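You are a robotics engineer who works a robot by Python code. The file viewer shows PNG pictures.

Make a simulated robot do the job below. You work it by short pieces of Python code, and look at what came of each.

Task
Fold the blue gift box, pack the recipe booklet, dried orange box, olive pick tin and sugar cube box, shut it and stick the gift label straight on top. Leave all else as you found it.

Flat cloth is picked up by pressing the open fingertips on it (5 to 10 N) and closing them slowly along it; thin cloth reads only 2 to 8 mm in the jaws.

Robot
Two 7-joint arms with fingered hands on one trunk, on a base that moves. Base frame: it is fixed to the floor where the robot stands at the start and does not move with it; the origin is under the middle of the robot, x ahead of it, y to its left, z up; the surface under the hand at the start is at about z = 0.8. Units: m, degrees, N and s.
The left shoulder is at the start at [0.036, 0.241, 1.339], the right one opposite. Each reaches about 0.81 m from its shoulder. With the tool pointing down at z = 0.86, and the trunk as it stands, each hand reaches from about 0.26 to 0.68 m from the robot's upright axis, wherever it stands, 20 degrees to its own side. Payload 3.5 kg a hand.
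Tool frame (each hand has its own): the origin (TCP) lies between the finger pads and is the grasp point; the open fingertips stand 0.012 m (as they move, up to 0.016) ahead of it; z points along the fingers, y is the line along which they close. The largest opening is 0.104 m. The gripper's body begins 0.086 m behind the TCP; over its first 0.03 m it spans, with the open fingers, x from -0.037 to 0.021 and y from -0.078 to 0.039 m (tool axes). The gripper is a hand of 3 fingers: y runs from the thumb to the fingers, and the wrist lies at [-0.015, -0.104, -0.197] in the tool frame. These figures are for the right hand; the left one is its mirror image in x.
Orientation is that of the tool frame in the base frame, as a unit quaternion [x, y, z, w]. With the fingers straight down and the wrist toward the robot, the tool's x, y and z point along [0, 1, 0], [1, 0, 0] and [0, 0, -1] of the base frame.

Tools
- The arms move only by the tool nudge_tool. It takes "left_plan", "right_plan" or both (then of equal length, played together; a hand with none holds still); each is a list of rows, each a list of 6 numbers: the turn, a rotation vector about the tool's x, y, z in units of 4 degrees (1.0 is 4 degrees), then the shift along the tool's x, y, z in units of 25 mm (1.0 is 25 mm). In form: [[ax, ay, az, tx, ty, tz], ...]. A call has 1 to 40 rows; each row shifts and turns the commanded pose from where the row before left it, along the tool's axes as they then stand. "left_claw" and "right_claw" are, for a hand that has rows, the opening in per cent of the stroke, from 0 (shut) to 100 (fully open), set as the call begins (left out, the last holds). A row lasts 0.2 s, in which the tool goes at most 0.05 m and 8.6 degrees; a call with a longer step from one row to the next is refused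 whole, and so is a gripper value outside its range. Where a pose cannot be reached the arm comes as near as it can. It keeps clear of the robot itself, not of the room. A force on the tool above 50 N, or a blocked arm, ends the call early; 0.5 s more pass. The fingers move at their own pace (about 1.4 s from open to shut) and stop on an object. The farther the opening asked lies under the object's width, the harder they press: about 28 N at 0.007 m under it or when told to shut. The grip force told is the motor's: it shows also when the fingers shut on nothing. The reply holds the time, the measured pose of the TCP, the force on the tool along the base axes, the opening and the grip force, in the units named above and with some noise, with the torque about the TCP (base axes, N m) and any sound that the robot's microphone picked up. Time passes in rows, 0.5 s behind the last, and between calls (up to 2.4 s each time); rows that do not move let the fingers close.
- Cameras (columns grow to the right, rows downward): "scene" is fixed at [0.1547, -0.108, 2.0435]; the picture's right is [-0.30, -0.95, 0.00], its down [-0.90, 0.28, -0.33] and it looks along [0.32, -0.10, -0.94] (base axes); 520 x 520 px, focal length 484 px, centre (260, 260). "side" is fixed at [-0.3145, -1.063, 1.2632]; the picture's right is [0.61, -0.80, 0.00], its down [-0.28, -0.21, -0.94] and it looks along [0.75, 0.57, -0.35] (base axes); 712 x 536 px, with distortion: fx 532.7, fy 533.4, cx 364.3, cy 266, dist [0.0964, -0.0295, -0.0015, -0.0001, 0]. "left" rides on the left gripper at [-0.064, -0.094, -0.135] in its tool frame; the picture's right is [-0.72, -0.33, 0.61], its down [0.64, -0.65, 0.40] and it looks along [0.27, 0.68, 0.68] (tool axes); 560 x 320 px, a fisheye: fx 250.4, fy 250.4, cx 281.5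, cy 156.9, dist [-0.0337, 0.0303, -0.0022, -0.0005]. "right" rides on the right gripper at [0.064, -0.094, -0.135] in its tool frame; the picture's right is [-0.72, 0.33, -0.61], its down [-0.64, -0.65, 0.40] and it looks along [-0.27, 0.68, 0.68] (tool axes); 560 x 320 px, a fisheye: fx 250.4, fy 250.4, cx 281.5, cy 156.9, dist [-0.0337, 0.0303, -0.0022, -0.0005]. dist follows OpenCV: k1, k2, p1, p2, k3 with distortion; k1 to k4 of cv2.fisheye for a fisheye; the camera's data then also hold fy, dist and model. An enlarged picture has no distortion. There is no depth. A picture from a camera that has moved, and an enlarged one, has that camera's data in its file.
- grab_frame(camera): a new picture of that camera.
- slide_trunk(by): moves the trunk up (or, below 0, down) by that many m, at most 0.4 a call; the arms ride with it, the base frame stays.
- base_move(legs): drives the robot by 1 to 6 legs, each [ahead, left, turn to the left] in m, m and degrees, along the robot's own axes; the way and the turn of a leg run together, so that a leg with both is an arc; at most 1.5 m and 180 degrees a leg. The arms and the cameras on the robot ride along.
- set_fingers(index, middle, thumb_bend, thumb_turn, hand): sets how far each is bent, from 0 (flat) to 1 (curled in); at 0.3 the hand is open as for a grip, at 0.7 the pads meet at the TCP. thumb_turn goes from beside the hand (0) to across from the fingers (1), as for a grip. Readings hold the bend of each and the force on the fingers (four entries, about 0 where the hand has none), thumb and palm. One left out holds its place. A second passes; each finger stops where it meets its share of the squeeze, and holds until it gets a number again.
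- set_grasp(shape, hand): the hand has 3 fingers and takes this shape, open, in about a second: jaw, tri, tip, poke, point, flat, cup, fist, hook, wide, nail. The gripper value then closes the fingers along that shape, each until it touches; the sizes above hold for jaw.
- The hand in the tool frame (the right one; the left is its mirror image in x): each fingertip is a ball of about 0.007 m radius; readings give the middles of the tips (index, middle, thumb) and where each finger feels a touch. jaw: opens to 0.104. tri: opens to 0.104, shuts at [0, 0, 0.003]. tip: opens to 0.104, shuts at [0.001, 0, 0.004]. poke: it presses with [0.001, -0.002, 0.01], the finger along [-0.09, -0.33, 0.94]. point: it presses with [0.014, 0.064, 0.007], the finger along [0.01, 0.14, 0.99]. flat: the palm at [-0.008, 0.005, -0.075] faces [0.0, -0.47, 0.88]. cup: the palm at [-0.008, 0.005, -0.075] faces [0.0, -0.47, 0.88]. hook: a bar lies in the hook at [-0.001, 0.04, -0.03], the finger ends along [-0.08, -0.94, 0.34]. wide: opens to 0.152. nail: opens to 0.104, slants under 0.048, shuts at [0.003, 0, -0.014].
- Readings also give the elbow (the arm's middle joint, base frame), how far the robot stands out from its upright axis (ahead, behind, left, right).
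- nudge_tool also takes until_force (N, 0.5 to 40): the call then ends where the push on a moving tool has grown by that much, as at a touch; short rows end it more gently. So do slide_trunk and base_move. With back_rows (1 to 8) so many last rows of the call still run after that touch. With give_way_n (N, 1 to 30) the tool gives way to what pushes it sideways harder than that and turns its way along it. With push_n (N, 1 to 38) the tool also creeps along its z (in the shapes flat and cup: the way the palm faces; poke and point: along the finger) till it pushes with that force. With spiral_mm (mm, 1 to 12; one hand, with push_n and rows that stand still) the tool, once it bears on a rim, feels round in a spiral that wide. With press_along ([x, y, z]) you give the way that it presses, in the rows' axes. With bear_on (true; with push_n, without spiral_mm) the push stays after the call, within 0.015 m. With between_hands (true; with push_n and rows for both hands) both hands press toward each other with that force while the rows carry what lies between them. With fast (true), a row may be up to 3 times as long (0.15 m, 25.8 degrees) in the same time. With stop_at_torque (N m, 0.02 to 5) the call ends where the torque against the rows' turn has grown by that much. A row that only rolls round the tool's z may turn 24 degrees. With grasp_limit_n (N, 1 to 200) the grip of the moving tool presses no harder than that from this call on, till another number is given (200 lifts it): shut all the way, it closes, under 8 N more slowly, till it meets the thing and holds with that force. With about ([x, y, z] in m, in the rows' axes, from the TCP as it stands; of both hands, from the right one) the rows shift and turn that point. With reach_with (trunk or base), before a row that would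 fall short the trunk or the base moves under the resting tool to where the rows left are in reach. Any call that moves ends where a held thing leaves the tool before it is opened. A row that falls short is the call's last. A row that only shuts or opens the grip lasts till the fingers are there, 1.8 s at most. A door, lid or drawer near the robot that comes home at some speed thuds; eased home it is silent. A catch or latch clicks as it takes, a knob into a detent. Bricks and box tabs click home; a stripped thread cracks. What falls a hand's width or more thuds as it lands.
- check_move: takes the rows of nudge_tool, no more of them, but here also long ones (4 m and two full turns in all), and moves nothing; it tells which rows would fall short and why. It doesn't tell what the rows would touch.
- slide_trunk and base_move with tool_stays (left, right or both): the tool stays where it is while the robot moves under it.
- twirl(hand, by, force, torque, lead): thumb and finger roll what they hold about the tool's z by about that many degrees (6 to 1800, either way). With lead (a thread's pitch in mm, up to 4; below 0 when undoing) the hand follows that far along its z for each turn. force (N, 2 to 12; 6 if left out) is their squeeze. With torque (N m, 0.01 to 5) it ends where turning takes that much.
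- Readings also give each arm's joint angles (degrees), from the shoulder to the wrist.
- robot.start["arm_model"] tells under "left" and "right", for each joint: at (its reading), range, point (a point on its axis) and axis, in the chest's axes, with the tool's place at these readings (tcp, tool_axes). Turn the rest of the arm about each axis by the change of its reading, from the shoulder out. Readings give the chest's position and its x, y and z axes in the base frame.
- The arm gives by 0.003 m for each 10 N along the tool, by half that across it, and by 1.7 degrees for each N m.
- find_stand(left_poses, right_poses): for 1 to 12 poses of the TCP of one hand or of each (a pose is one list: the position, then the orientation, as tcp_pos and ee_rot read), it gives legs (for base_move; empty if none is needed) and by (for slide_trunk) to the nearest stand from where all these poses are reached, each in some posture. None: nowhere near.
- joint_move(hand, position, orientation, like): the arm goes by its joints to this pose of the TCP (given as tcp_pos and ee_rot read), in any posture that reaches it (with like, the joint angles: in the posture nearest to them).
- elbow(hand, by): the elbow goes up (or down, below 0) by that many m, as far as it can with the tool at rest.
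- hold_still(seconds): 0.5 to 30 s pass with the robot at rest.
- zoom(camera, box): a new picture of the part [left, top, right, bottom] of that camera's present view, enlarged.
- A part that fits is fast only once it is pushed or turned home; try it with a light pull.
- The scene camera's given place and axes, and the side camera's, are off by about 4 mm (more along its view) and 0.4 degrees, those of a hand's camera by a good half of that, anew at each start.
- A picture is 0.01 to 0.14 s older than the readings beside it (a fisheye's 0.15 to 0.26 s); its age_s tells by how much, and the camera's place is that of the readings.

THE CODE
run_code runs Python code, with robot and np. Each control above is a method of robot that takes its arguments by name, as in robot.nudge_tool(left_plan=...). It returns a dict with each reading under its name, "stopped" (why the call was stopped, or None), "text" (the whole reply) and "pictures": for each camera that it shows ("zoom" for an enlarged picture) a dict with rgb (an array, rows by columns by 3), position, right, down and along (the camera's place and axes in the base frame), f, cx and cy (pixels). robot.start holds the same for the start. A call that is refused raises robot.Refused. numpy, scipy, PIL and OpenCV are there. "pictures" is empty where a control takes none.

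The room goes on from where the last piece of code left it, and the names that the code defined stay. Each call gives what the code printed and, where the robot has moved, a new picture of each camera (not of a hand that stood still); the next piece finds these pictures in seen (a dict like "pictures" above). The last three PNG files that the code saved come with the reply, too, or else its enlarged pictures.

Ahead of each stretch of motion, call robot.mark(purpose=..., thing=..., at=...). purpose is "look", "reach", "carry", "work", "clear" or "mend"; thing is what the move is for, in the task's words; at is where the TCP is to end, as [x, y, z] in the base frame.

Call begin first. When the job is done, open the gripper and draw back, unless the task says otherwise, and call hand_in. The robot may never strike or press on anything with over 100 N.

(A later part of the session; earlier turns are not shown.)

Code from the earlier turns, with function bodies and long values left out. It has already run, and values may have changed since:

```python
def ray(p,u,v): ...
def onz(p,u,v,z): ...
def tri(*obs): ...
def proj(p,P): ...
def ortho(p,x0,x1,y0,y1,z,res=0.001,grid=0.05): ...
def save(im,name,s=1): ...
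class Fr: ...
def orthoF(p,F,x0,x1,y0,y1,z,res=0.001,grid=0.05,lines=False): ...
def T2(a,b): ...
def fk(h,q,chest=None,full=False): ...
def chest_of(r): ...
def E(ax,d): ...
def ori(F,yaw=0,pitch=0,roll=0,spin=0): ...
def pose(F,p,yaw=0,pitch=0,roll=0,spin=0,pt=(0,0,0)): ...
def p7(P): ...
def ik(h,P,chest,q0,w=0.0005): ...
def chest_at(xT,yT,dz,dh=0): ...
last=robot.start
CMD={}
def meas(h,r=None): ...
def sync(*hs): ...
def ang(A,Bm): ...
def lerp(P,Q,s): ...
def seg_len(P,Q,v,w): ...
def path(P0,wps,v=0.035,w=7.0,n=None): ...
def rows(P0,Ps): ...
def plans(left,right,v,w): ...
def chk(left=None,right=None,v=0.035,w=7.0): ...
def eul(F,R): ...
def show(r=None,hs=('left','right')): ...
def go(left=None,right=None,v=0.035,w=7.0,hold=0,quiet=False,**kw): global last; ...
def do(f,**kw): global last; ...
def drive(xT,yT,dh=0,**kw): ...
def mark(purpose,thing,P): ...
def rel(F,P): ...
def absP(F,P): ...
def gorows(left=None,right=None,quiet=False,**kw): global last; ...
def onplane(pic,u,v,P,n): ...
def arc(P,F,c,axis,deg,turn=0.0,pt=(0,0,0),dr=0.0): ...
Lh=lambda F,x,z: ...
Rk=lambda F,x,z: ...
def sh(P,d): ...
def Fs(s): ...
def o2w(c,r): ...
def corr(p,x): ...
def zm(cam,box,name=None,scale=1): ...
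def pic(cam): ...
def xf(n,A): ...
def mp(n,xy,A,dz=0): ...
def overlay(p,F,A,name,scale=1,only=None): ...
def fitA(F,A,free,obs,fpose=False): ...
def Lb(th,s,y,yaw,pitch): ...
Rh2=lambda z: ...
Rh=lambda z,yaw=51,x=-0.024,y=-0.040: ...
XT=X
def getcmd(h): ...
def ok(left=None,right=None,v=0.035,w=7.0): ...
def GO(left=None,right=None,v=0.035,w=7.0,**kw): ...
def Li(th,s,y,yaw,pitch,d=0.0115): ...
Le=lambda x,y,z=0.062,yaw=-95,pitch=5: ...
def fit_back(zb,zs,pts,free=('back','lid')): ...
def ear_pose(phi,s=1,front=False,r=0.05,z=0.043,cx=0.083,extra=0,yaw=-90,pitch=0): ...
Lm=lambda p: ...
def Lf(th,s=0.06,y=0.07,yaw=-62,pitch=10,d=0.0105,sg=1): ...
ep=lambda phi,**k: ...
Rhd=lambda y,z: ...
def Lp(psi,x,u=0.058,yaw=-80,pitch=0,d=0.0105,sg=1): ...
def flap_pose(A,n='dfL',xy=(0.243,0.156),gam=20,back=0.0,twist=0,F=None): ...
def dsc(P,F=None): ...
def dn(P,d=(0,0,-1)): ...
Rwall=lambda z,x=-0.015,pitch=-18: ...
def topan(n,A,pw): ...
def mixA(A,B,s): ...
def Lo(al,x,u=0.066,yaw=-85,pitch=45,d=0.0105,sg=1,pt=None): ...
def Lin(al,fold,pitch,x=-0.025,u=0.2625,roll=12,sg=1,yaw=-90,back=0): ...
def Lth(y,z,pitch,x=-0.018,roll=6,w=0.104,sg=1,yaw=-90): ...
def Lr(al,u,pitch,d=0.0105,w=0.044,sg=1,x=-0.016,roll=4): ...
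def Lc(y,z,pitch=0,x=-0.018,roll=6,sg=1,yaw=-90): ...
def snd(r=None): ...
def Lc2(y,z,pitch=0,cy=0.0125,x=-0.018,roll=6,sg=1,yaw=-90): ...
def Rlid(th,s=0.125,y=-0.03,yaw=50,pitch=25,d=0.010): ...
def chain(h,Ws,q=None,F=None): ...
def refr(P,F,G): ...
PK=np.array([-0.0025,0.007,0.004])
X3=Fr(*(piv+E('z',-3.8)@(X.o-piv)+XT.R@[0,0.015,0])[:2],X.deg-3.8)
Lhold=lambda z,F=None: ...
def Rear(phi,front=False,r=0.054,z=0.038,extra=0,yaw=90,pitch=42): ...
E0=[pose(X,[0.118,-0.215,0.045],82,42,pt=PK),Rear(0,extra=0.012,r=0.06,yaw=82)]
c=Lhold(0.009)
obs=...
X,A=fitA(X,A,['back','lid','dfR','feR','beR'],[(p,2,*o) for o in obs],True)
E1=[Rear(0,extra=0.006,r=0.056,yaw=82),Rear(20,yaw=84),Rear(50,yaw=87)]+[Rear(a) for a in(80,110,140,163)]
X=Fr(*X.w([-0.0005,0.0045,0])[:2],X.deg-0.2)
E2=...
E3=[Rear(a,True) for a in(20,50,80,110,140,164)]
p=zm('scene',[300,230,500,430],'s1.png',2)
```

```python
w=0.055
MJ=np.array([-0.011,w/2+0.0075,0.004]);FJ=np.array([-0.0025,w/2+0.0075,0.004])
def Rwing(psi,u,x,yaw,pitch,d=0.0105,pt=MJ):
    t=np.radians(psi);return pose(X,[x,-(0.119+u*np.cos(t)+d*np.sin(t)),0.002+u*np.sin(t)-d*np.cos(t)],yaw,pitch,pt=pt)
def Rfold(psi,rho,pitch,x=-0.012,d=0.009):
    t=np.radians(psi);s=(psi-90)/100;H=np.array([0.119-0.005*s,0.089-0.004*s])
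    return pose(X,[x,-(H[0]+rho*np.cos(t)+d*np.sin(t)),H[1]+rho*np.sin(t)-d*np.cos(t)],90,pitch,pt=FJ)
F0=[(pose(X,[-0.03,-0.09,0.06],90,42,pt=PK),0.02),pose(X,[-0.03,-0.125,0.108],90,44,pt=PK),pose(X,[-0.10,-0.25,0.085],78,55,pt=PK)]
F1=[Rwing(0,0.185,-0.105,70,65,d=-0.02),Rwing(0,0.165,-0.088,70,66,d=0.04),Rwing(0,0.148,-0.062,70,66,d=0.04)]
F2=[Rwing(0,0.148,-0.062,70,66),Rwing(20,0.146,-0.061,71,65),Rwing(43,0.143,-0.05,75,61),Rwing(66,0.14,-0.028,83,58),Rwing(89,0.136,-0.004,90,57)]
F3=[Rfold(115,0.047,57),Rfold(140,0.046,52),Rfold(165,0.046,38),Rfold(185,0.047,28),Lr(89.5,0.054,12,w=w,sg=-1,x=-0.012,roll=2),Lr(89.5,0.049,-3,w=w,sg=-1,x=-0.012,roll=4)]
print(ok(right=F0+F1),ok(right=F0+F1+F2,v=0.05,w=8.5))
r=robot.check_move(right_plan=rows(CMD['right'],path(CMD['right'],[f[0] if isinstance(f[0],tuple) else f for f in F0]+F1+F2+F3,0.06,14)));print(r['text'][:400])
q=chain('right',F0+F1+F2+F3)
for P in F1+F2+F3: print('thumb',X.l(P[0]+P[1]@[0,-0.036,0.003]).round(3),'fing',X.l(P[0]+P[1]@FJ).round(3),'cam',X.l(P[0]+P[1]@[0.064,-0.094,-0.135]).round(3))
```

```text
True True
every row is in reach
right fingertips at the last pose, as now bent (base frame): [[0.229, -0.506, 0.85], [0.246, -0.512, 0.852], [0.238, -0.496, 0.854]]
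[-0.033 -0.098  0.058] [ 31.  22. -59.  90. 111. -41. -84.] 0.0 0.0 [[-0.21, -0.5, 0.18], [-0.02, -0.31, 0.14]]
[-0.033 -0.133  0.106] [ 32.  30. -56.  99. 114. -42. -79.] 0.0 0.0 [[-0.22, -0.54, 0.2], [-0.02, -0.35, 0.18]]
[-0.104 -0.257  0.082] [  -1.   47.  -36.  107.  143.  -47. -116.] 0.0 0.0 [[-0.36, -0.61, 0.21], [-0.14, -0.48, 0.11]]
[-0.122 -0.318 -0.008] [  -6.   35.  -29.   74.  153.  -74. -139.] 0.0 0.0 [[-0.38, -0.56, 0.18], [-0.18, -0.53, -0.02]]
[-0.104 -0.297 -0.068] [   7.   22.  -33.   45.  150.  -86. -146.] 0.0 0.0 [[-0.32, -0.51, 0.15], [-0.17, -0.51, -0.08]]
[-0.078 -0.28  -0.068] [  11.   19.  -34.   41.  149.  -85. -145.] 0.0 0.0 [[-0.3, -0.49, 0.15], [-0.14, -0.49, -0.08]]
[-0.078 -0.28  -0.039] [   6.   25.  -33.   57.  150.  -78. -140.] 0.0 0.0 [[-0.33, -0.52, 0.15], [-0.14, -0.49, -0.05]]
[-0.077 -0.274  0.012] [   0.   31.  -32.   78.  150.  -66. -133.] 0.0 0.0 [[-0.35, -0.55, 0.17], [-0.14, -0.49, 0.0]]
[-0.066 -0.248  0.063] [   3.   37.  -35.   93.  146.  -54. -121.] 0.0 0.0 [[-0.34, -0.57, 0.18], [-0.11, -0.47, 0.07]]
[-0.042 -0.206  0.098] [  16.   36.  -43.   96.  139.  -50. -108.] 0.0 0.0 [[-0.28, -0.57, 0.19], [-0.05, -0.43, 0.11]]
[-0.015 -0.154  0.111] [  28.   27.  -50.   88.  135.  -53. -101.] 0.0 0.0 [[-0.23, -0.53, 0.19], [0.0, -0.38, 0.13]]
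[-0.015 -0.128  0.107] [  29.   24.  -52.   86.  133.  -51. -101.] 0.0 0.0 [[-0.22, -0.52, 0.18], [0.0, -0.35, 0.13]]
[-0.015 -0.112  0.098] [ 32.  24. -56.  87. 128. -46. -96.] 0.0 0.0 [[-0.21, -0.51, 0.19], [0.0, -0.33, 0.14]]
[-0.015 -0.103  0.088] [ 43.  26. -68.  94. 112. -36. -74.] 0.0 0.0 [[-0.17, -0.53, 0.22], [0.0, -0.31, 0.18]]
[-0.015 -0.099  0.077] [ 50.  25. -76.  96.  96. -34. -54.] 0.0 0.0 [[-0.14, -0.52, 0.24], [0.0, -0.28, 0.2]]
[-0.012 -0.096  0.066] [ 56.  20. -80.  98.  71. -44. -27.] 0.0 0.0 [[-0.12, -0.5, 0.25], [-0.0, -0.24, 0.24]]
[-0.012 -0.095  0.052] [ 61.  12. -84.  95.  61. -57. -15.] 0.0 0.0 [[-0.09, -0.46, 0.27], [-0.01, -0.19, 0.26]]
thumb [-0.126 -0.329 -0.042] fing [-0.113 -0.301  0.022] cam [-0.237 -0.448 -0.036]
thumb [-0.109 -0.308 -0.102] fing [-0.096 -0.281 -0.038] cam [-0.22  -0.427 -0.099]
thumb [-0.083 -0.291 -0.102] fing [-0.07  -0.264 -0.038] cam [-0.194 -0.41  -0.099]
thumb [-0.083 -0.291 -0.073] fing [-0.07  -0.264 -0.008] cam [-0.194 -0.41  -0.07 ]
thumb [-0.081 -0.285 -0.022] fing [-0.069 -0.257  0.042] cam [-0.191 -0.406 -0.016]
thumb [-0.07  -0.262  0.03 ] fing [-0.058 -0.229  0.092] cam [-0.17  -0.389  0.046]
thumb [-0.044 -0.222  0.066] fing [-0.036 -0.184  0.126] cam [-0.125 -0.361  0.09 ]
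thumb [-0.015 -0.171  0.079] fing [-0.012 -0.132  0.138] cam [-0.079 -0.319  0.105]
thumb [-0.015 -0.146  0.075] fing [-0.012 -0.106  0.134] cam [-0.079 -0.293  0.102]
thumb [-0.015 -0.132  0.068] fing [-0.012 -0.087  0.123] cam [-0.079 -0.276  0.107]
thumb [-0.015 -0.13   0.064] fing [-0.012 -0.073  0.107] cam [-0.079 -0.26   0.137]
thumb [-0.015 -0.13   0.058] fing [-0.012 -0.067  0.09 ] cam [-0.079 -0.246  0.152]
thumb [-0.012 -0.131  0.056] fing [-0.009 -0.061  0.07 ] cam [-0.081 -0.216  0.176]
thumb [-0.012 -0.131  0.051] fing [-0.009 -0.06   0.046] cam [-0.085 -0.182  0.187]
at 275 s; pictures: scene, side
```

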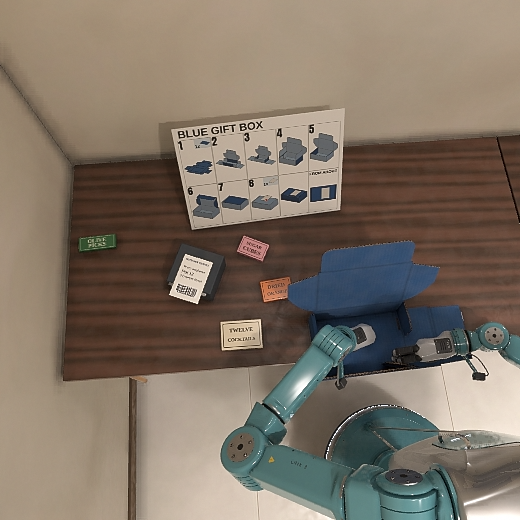

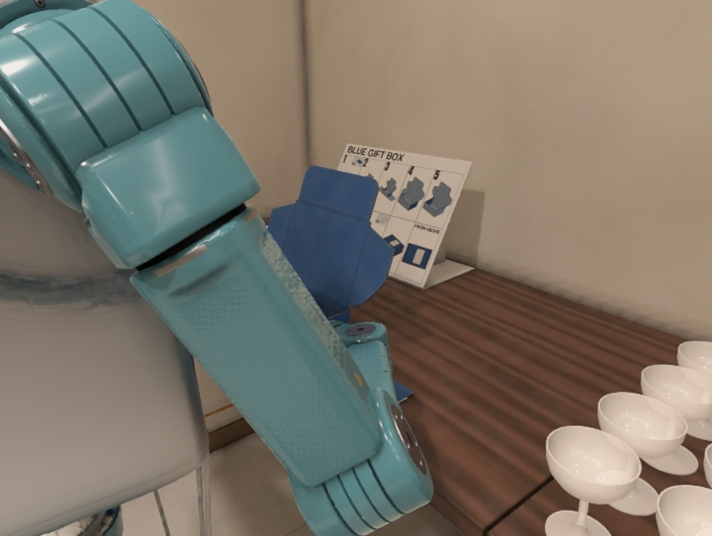

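```python
mark('reach','blue gift box (right side wall)',F1[-1])
GO(right=F0[:2]+[lerp(F0[1],F0[2],0.5)],quiet=True)
GO(right=[F0[2]]+F1[:2]+[(F1[2],0.015)],right_claw=53)
print(last['right_fingertips'])
show(hs=('left',))
p=zm('scene',[300,230,500,430],'s1.png',2)
overlay(p,X,dict(A,beR=85,feR=85),'ov.png',2)
z=pic('right');save(z['rgb'],'r.png',2)
```

```text
t 279.0 stopped: None []
  r p [-0.0787 -0.2801 -0.0682] ypr [70.5 66.1 -0.9] err [-0.3 -0.1  0.1] F [ 1.   0.2 -0.1] w 0.0179 g 0.1 ff [0.0, 0.0, 0.0, 0.1, 0.0, 0.1] q [10, 16, -23, 39, 138, -88, -143]
     tips [[-0.0853, -0.2823, -0.0664], [-0.0705, -0.2894, -0.0636], [-0.0783, -0.2832, -0.0558]] []
[[0.0054, -0.0001, -0.0047], [-0.011, 0.0018, -0.0072], [-0.0015, 0.0102, -0.0075]]
t 279.0 stopped: None []
  l p [0.0094 0.0233 0.0121] ypr [-73.5  -4.2   6.3] err [ 1.8 -3.7  4.2] F [-0.9 -3.8 20.6] w 0.0 g 27.8 ff [0.1, 0.1, 0.0, 0.0, 0.0, 0.0] q [23, 54, -45, 114, 60, -53, -30]
     tips [[0.003, 0.0249, 0.0107], [0.0233, 0.0261, 0.0103], [0.0127, 0.0212, 0.0125]] []
at 280 s; pictures: scene, right, side, s1.png, ov.png, r.png
```

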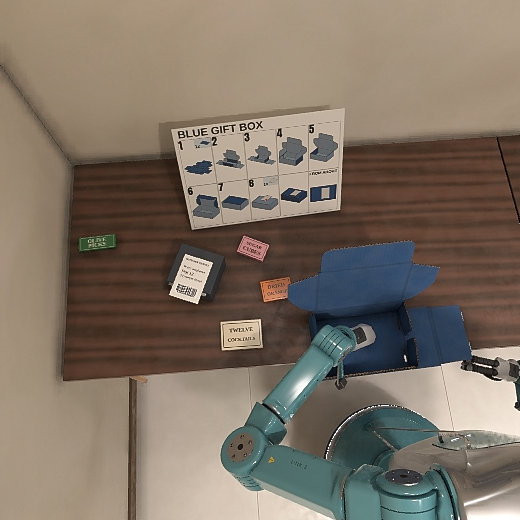

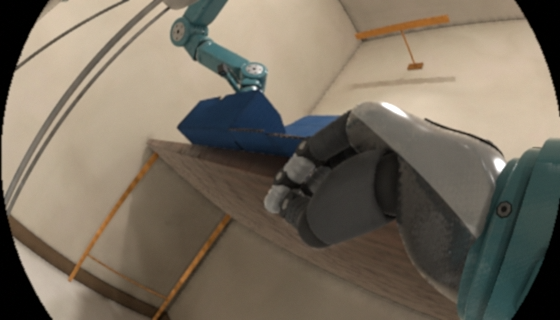

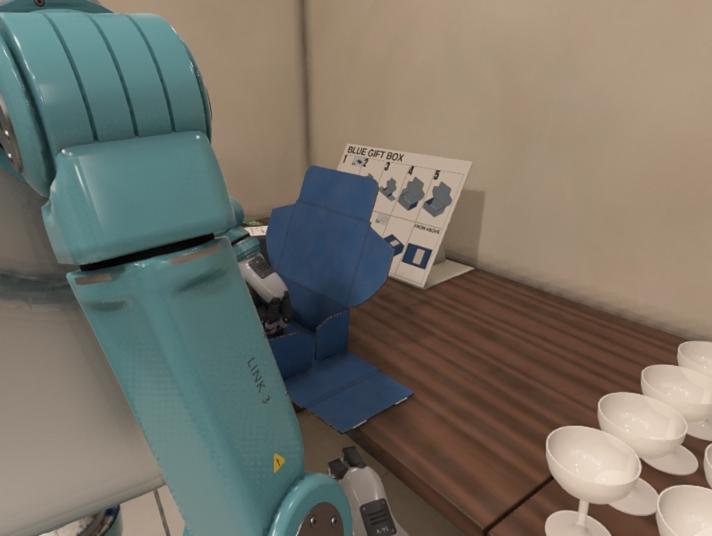

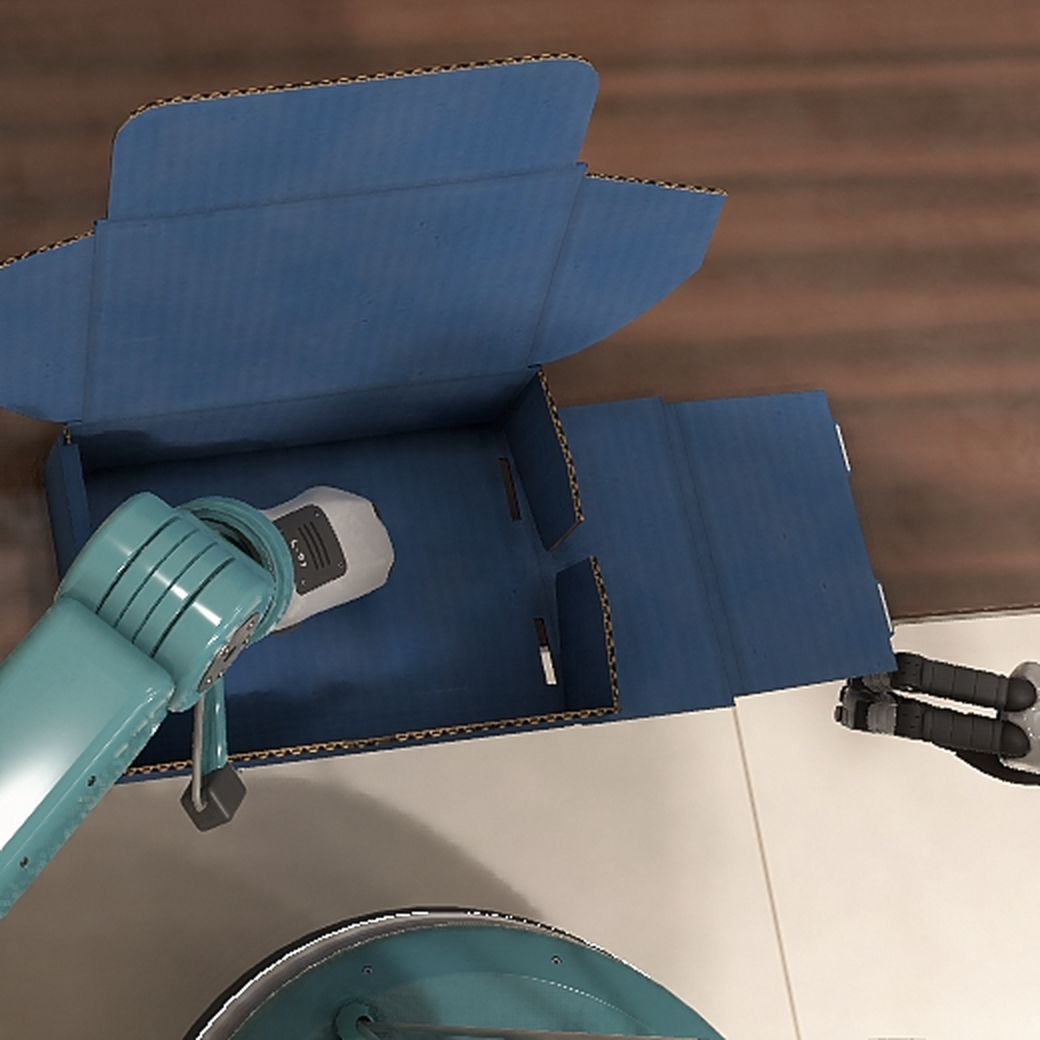

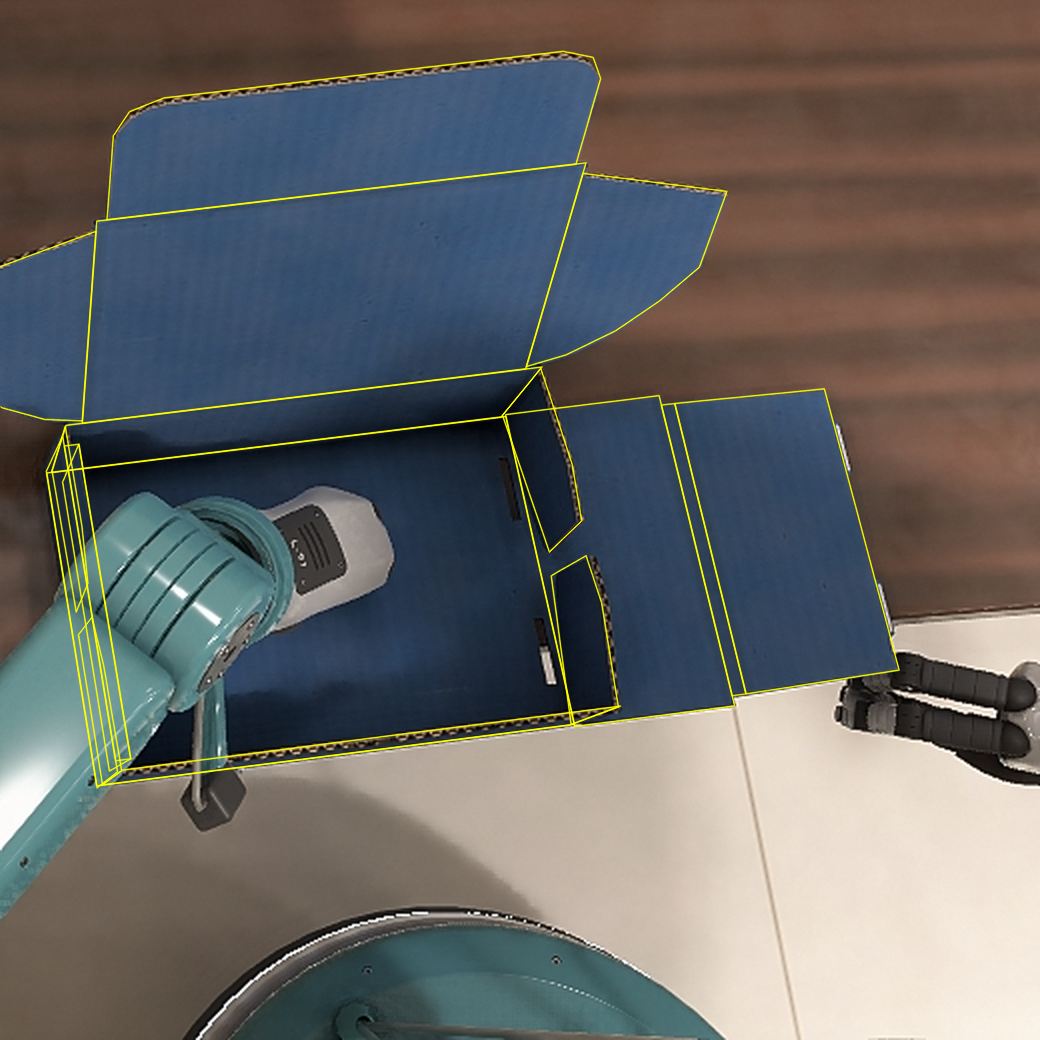

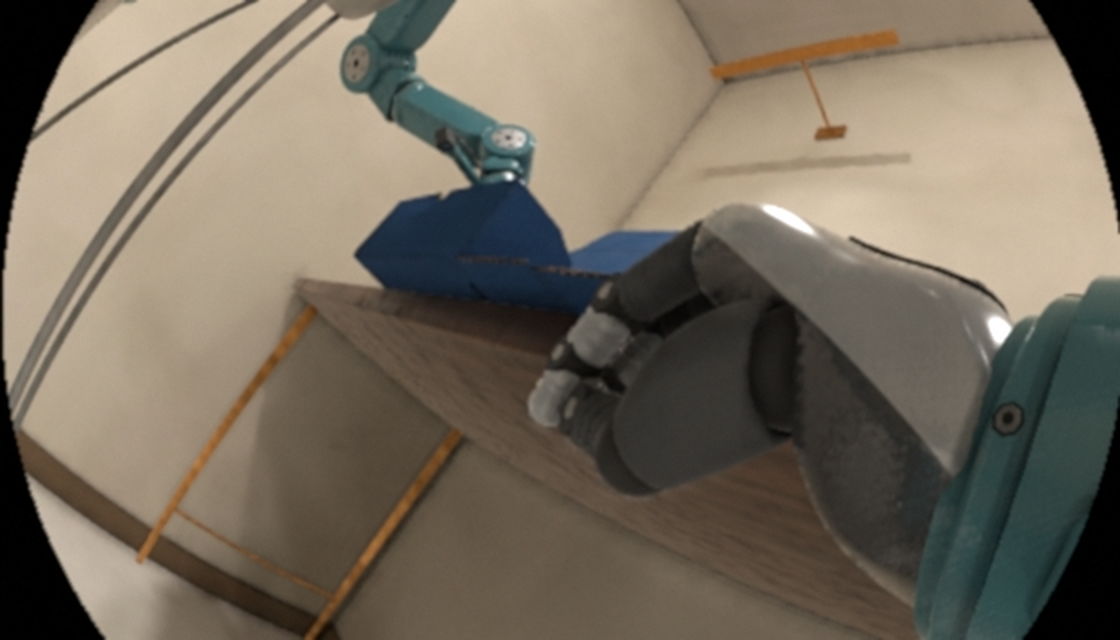

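```python
mark('mend','blue gift box (free the right fingers)',CMD['right'])
gorows(right=[CMD['right']]*4,right_claw=70)
print(last['right_fingertips'],last['right_bend'],last['right_shape'])
z=zm('right',[230,90,410,260],'r.png',1)
```

```text
t 285.7 stopped: None []
  r p [-0.0786 -0.2802 -0.0683] ypr [70.5 66.1 -0.9] err [-0.2 -0.2  0. ] F [0.4 0.2 1. ] w 0.0186 g 0.1 ff [0.0, 0.0, 0.0, 0.0, 0.0, 0.0] q [10, 16, -23, 40, 138, -88, -143]
     tips [[-0.0856, -0.2812, -0.0663], [-0.071, -0.2911, -0.0623], [-0.0782, -0.2833, -0.0559]] []
[[0.0062, 0.0005, -0.0039], [-0.0109, 0.0024, -0.0093], [-0.0015, 0.0102, -0.0075]] [0.74, 0.75, 0.8, 1.0] jaw
at 286 s; pictures: scene, side, r.png
```

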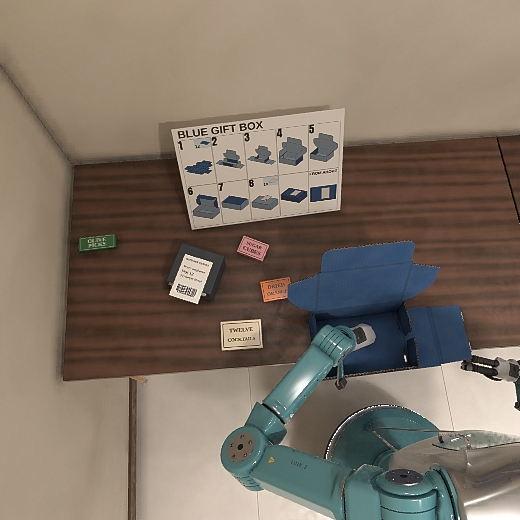

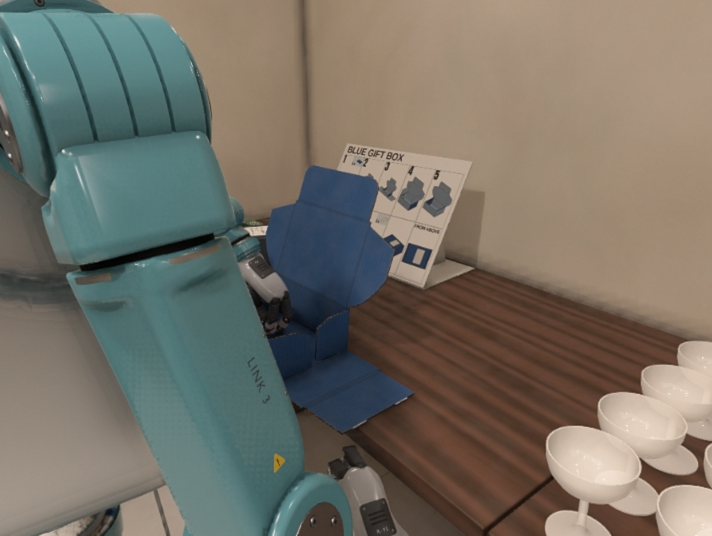

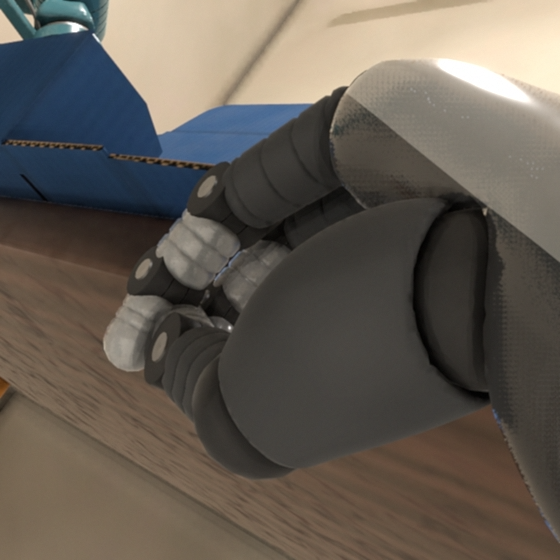

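```python
do(robot.set_grasp,shape='jaw',hand='right');show(hs=('right',))
print(last['right_fingertips'],last['right_bend'],last['right_shape'])
z=pic('right');save(z['rgb'],'r.png',2)
```

```text
t 288.7 stopped: None []
  r p [-0.0786 -0.2802 -0.0683] ypr [70.6 66.  -1. ] err [-0.2 -0.2  0. ] F [ 0.1 -0.2  0.3] w 0.0982 g 0.1 ff [0.0, 0.4, 0.0, 0.1, 0.1, 0.0] q [10, 16, -23, 40, 138, -88, -143]
     tips [[-0.0763, -0.2535, -0.0201], [-0.0592, -0.2583, -0.0169], [-0.0855, -0.3016, -0.1225]] []
[[0.0068, 0.0546, 0.004], [-0.011, 0.058, 0.004], [-0.0006, -0.0586, 0.0016]] [0.33, 0.31, 0.33, 0.98] jaw
at 289 s; pictures: scene, right, side, r.png
```

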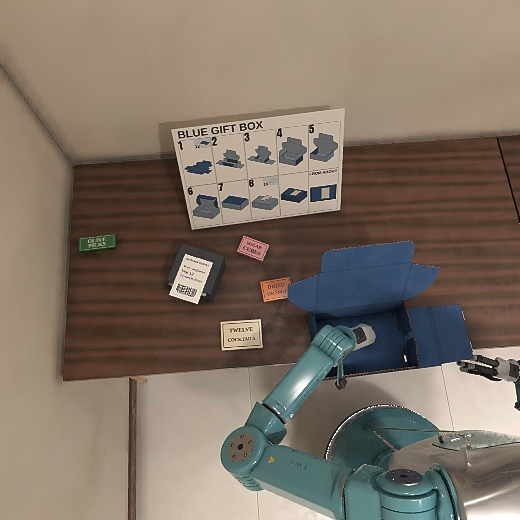

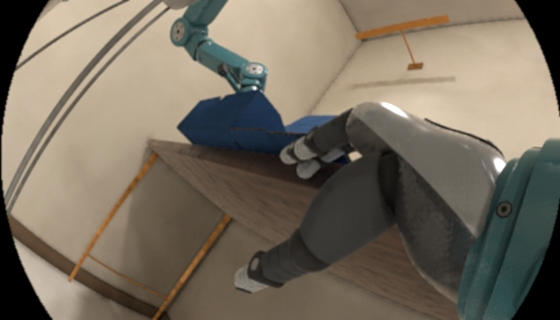

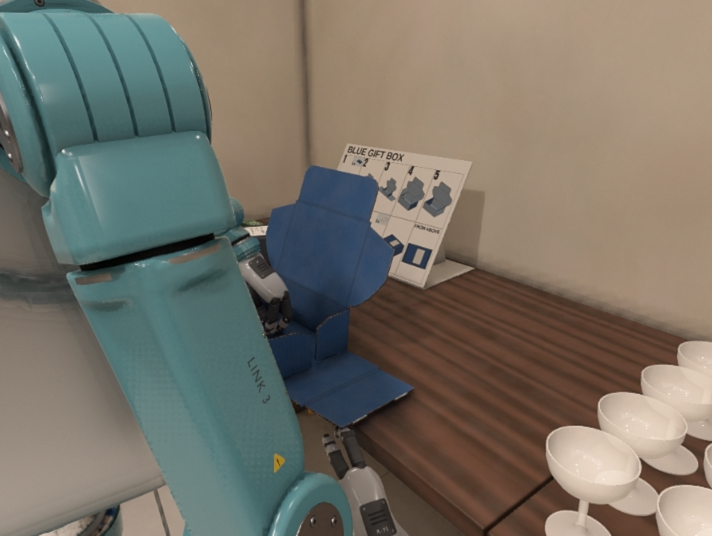

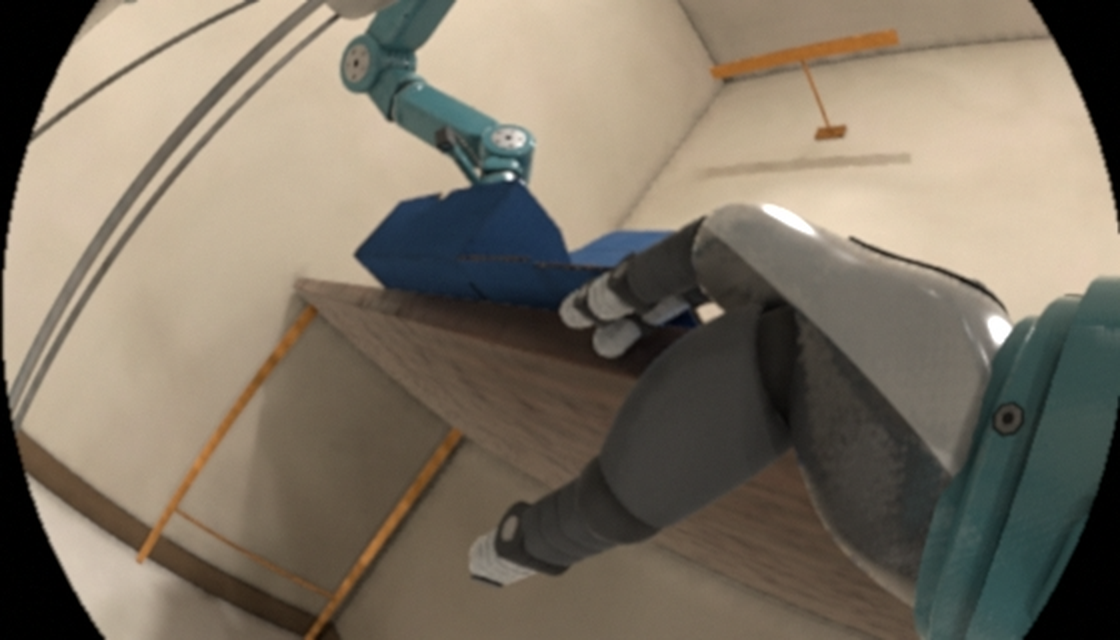

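```python
mark('work','blue gift box (right side wall)',F2[-1])
gorows(right=[CMD['right']]*2,right_claw=53)
print(last['right_fingertips'])
assert abs(last['right_gripper_width']-0.055)<0.012
F2=[Rwing(0,0.146,-0.060,70,66),Rwing(20,0.144,-0.058,71,65),Rwing(43,0.142,-0.047,75,61),Rwing(66,0.14,-0.026,83,58),Rwing(89,0.136,-0.004,90,57)]
GO(right=F2,v=0.02)
show(hs=('left',));snd()
p=zm('scene',[300,230,500,430],'s1.png',2)
overlay(p,X,dict(A,beR=90,feR=90,outR=89),'ov.png',2)
z=pic('left');save(z['rgb'],'l.png',2)
```

```text
t 290.6 stopped: None []
  r p [-0.0786 -0.2802 -0.0683] ypr [70.4 65.9 -0.7] err [-0.2 -0.2  0. ] F [0.4 0.2 0.5] w 0.0542 g 0.0 ff [0.0, 0.0, 0.1, 0.0, 0.0, 0.0] q [10, 16, -23, 40, 138, -88, -143]
     tips [[-0.0783, -0.2609, -0.0392], [-0.0622, -0.2676, -0.0383], [-0.0824, -0.2913, -0.1018]] []
[[0.0062, 0.034, 0.0048], [-0.0112, 0.0345, 0.0038], [-0.0001, -0.0354, 0.003]]
t 293.7 stopped: None []
  r p [-0.0139 -0.1542  0.1079] ypr [90.3 57.1 -0.4] err [ 1.1  0.1 -2.7] F [ 0.5 -1.3  0. ] w 0.0546 g 0.1 ff [0.9, 0.0, 0.0, 0.1, 0.1, 0.0] q [23, 22, -40, 87, 125, -59, -97]
     tips [[-0.0201, -0.1317, 0.1338], [-0.0028, -0.1323, 0.1348], [-0.0137, -0.1709, 0.0765]] [('right_touch', [[0.0088, 0.0356, 0.0125], None, None])]
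t 293.7 stopped: None []
  l p [0.0095 0.0234 0.012 ] ypr [-73.5  -4.2   6.3] err [ 1.8 -3.6  4.1] F [-0.3 -3.8 20.1] w 0.0 g 27.9 ff [0.0, 0.0, 0.0, 0.0, 0.1, 0.0] q [23, 54, -45, 114, 60, -53, -30]
     tips [[0.003, 0.025, 0.0106], [0.0233, 0.0263, 0.0102], [0.0128, 0.0213, 0.0124]] []
{} []
at 294 s; pictures: scene, right, side, s1.png, ov.png, l.png
```

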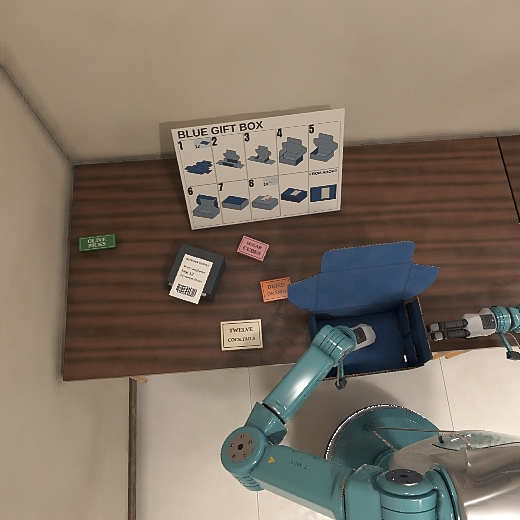

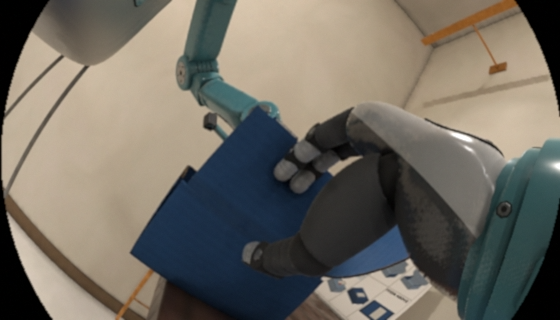

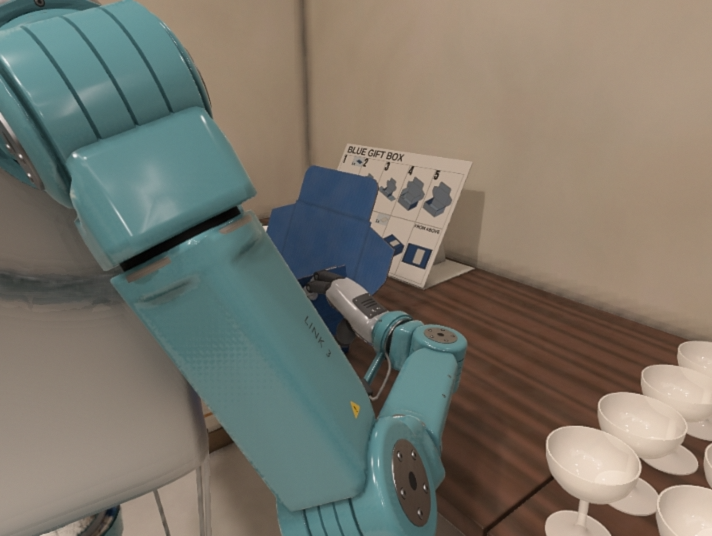

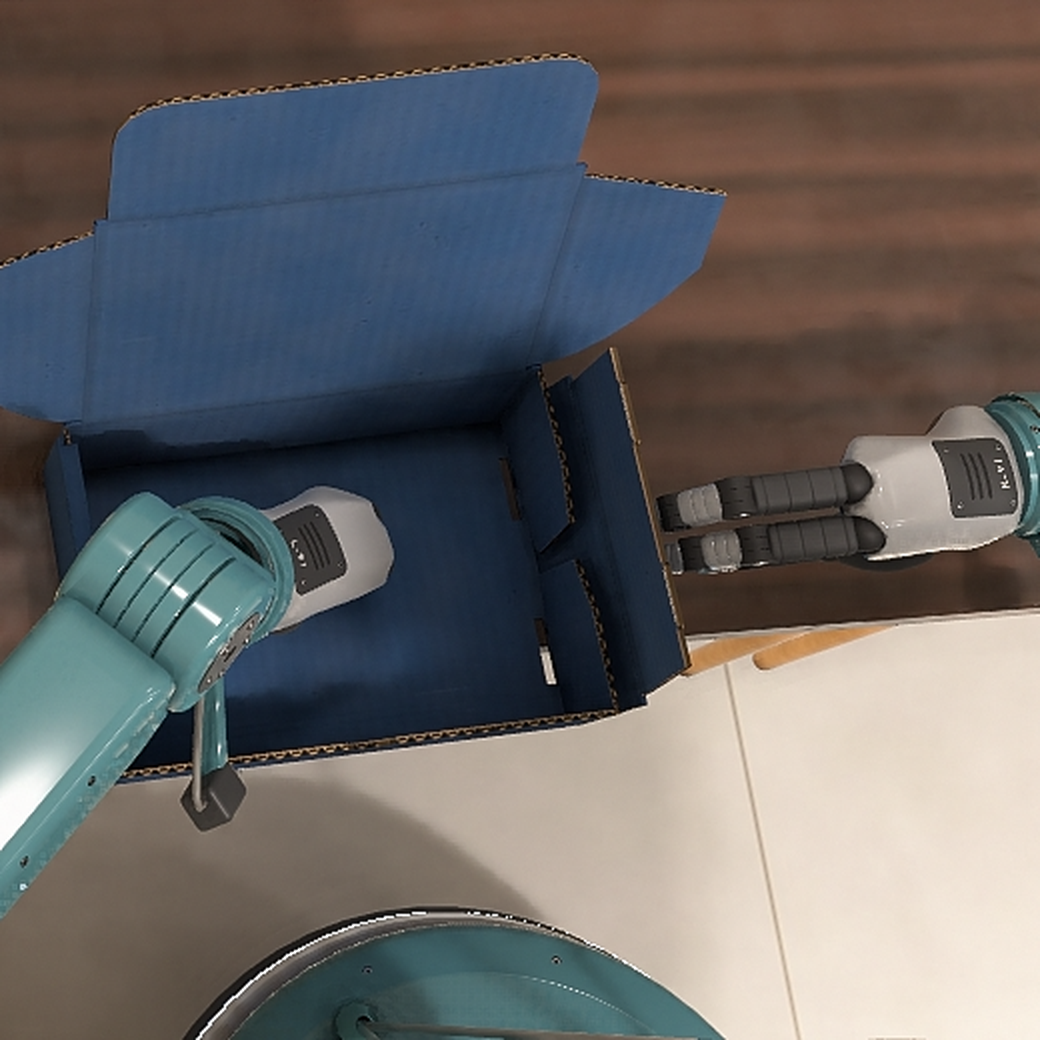

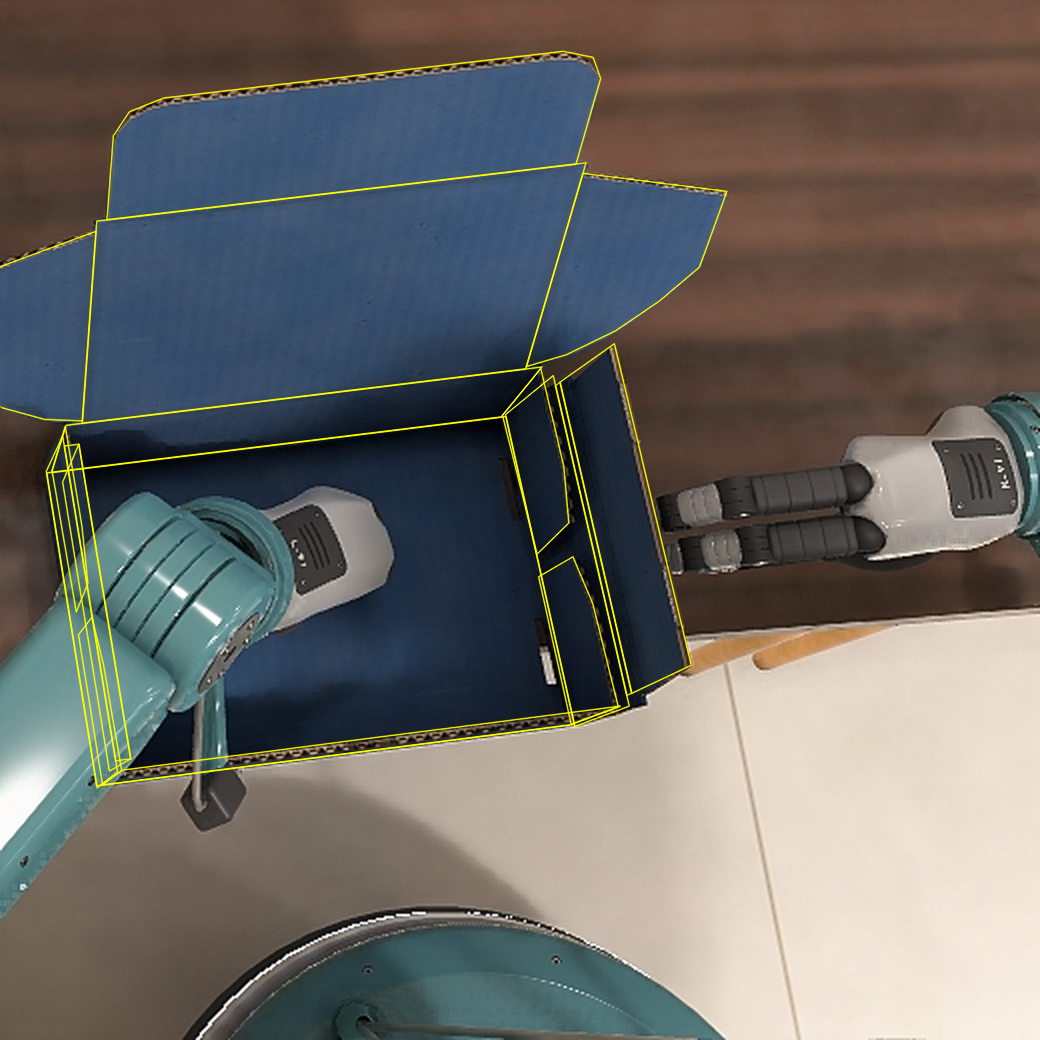

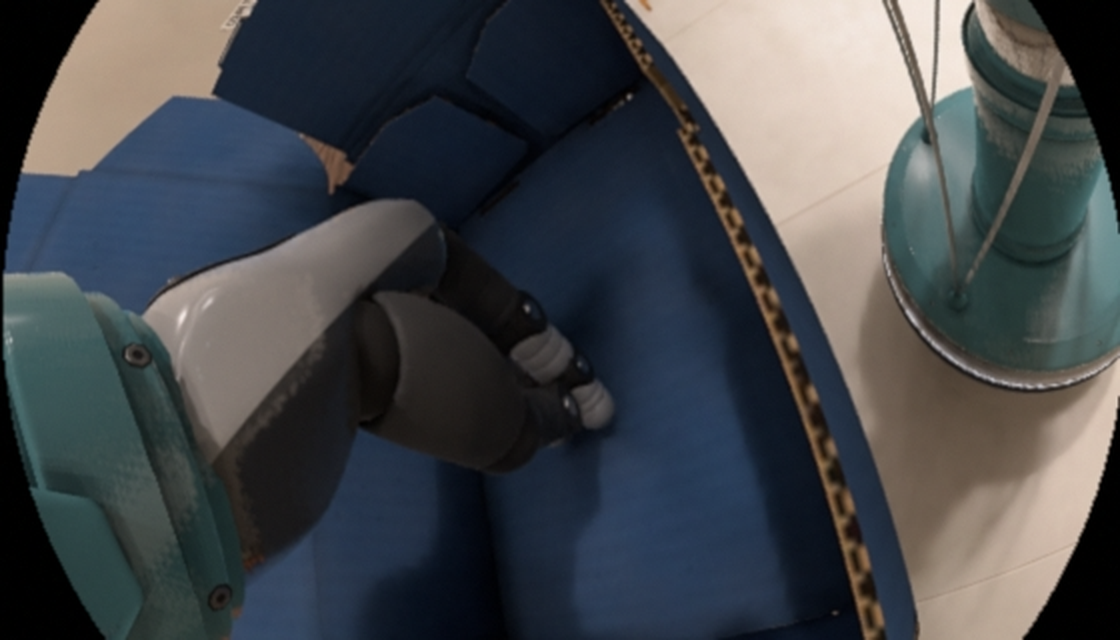

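```python
mark('work','blue gift box (right inner wall)',F3[-1])
GO(right=F3,v=0.012,w=6)
print(last['right_fingertips'])
show(hs=('left',));snd()
p=zm('scene',[340,270,460,390],'s1.png',2)
z=pic('left');save(np.clip(z['rgb']*1.6,0,255).astype(np.uint8),'l.png',2)
```

```text
t 296.8 stopped: None []
  r p [-0.0113 -0.0954  0.0516] ypr [89.9 -2.8 -4.3] err [ 0.9 -0.6 -0.5] F [0.1 1.1 2.1] w 0.0551 g 0.0 ff [1.2, 1.2, 0.0, 0.0, 0.0, 0.0] q [54, 11, -77, 95, 56, -62, -19]
     tips [[-0.0174, -0.0602, 0.0455], [-0.0, -0.0603, 0.0478], [-0.0111, -0.1309, 0.0504]] [('right_touch', [[0.0069, 0.031, 0.0085], [-0.0072, 0.0346, 0.0116], None])]
[[0.0065, 0.0354, 0.0039], [-0.011, 0.0353, 0.0029], [-0.0001, -0.0354, 0.003]]
t 296.8 stopped: None []
  l p [0.0095 0.0235 0.012 ] ypr [-73.5  -4.2   6.3] err [ 1.8 -3.5  4.1] F [-0.8 -2.9 19.7] w 0.0 g 27.9 ff [0.0, 0.0, 0.0, 0.0, 0.1, 0.0] q [23, 54, -45, 114, 60, -53, -30]
     tips [[0.003, 0.0251, 0.0106], [0.0233, 0.0264, 0.0102], [0.0128, 0.0214, 0.0124]] []
{} []
at 297 s; pictures: scene, right, side, s1.png, l.png
```

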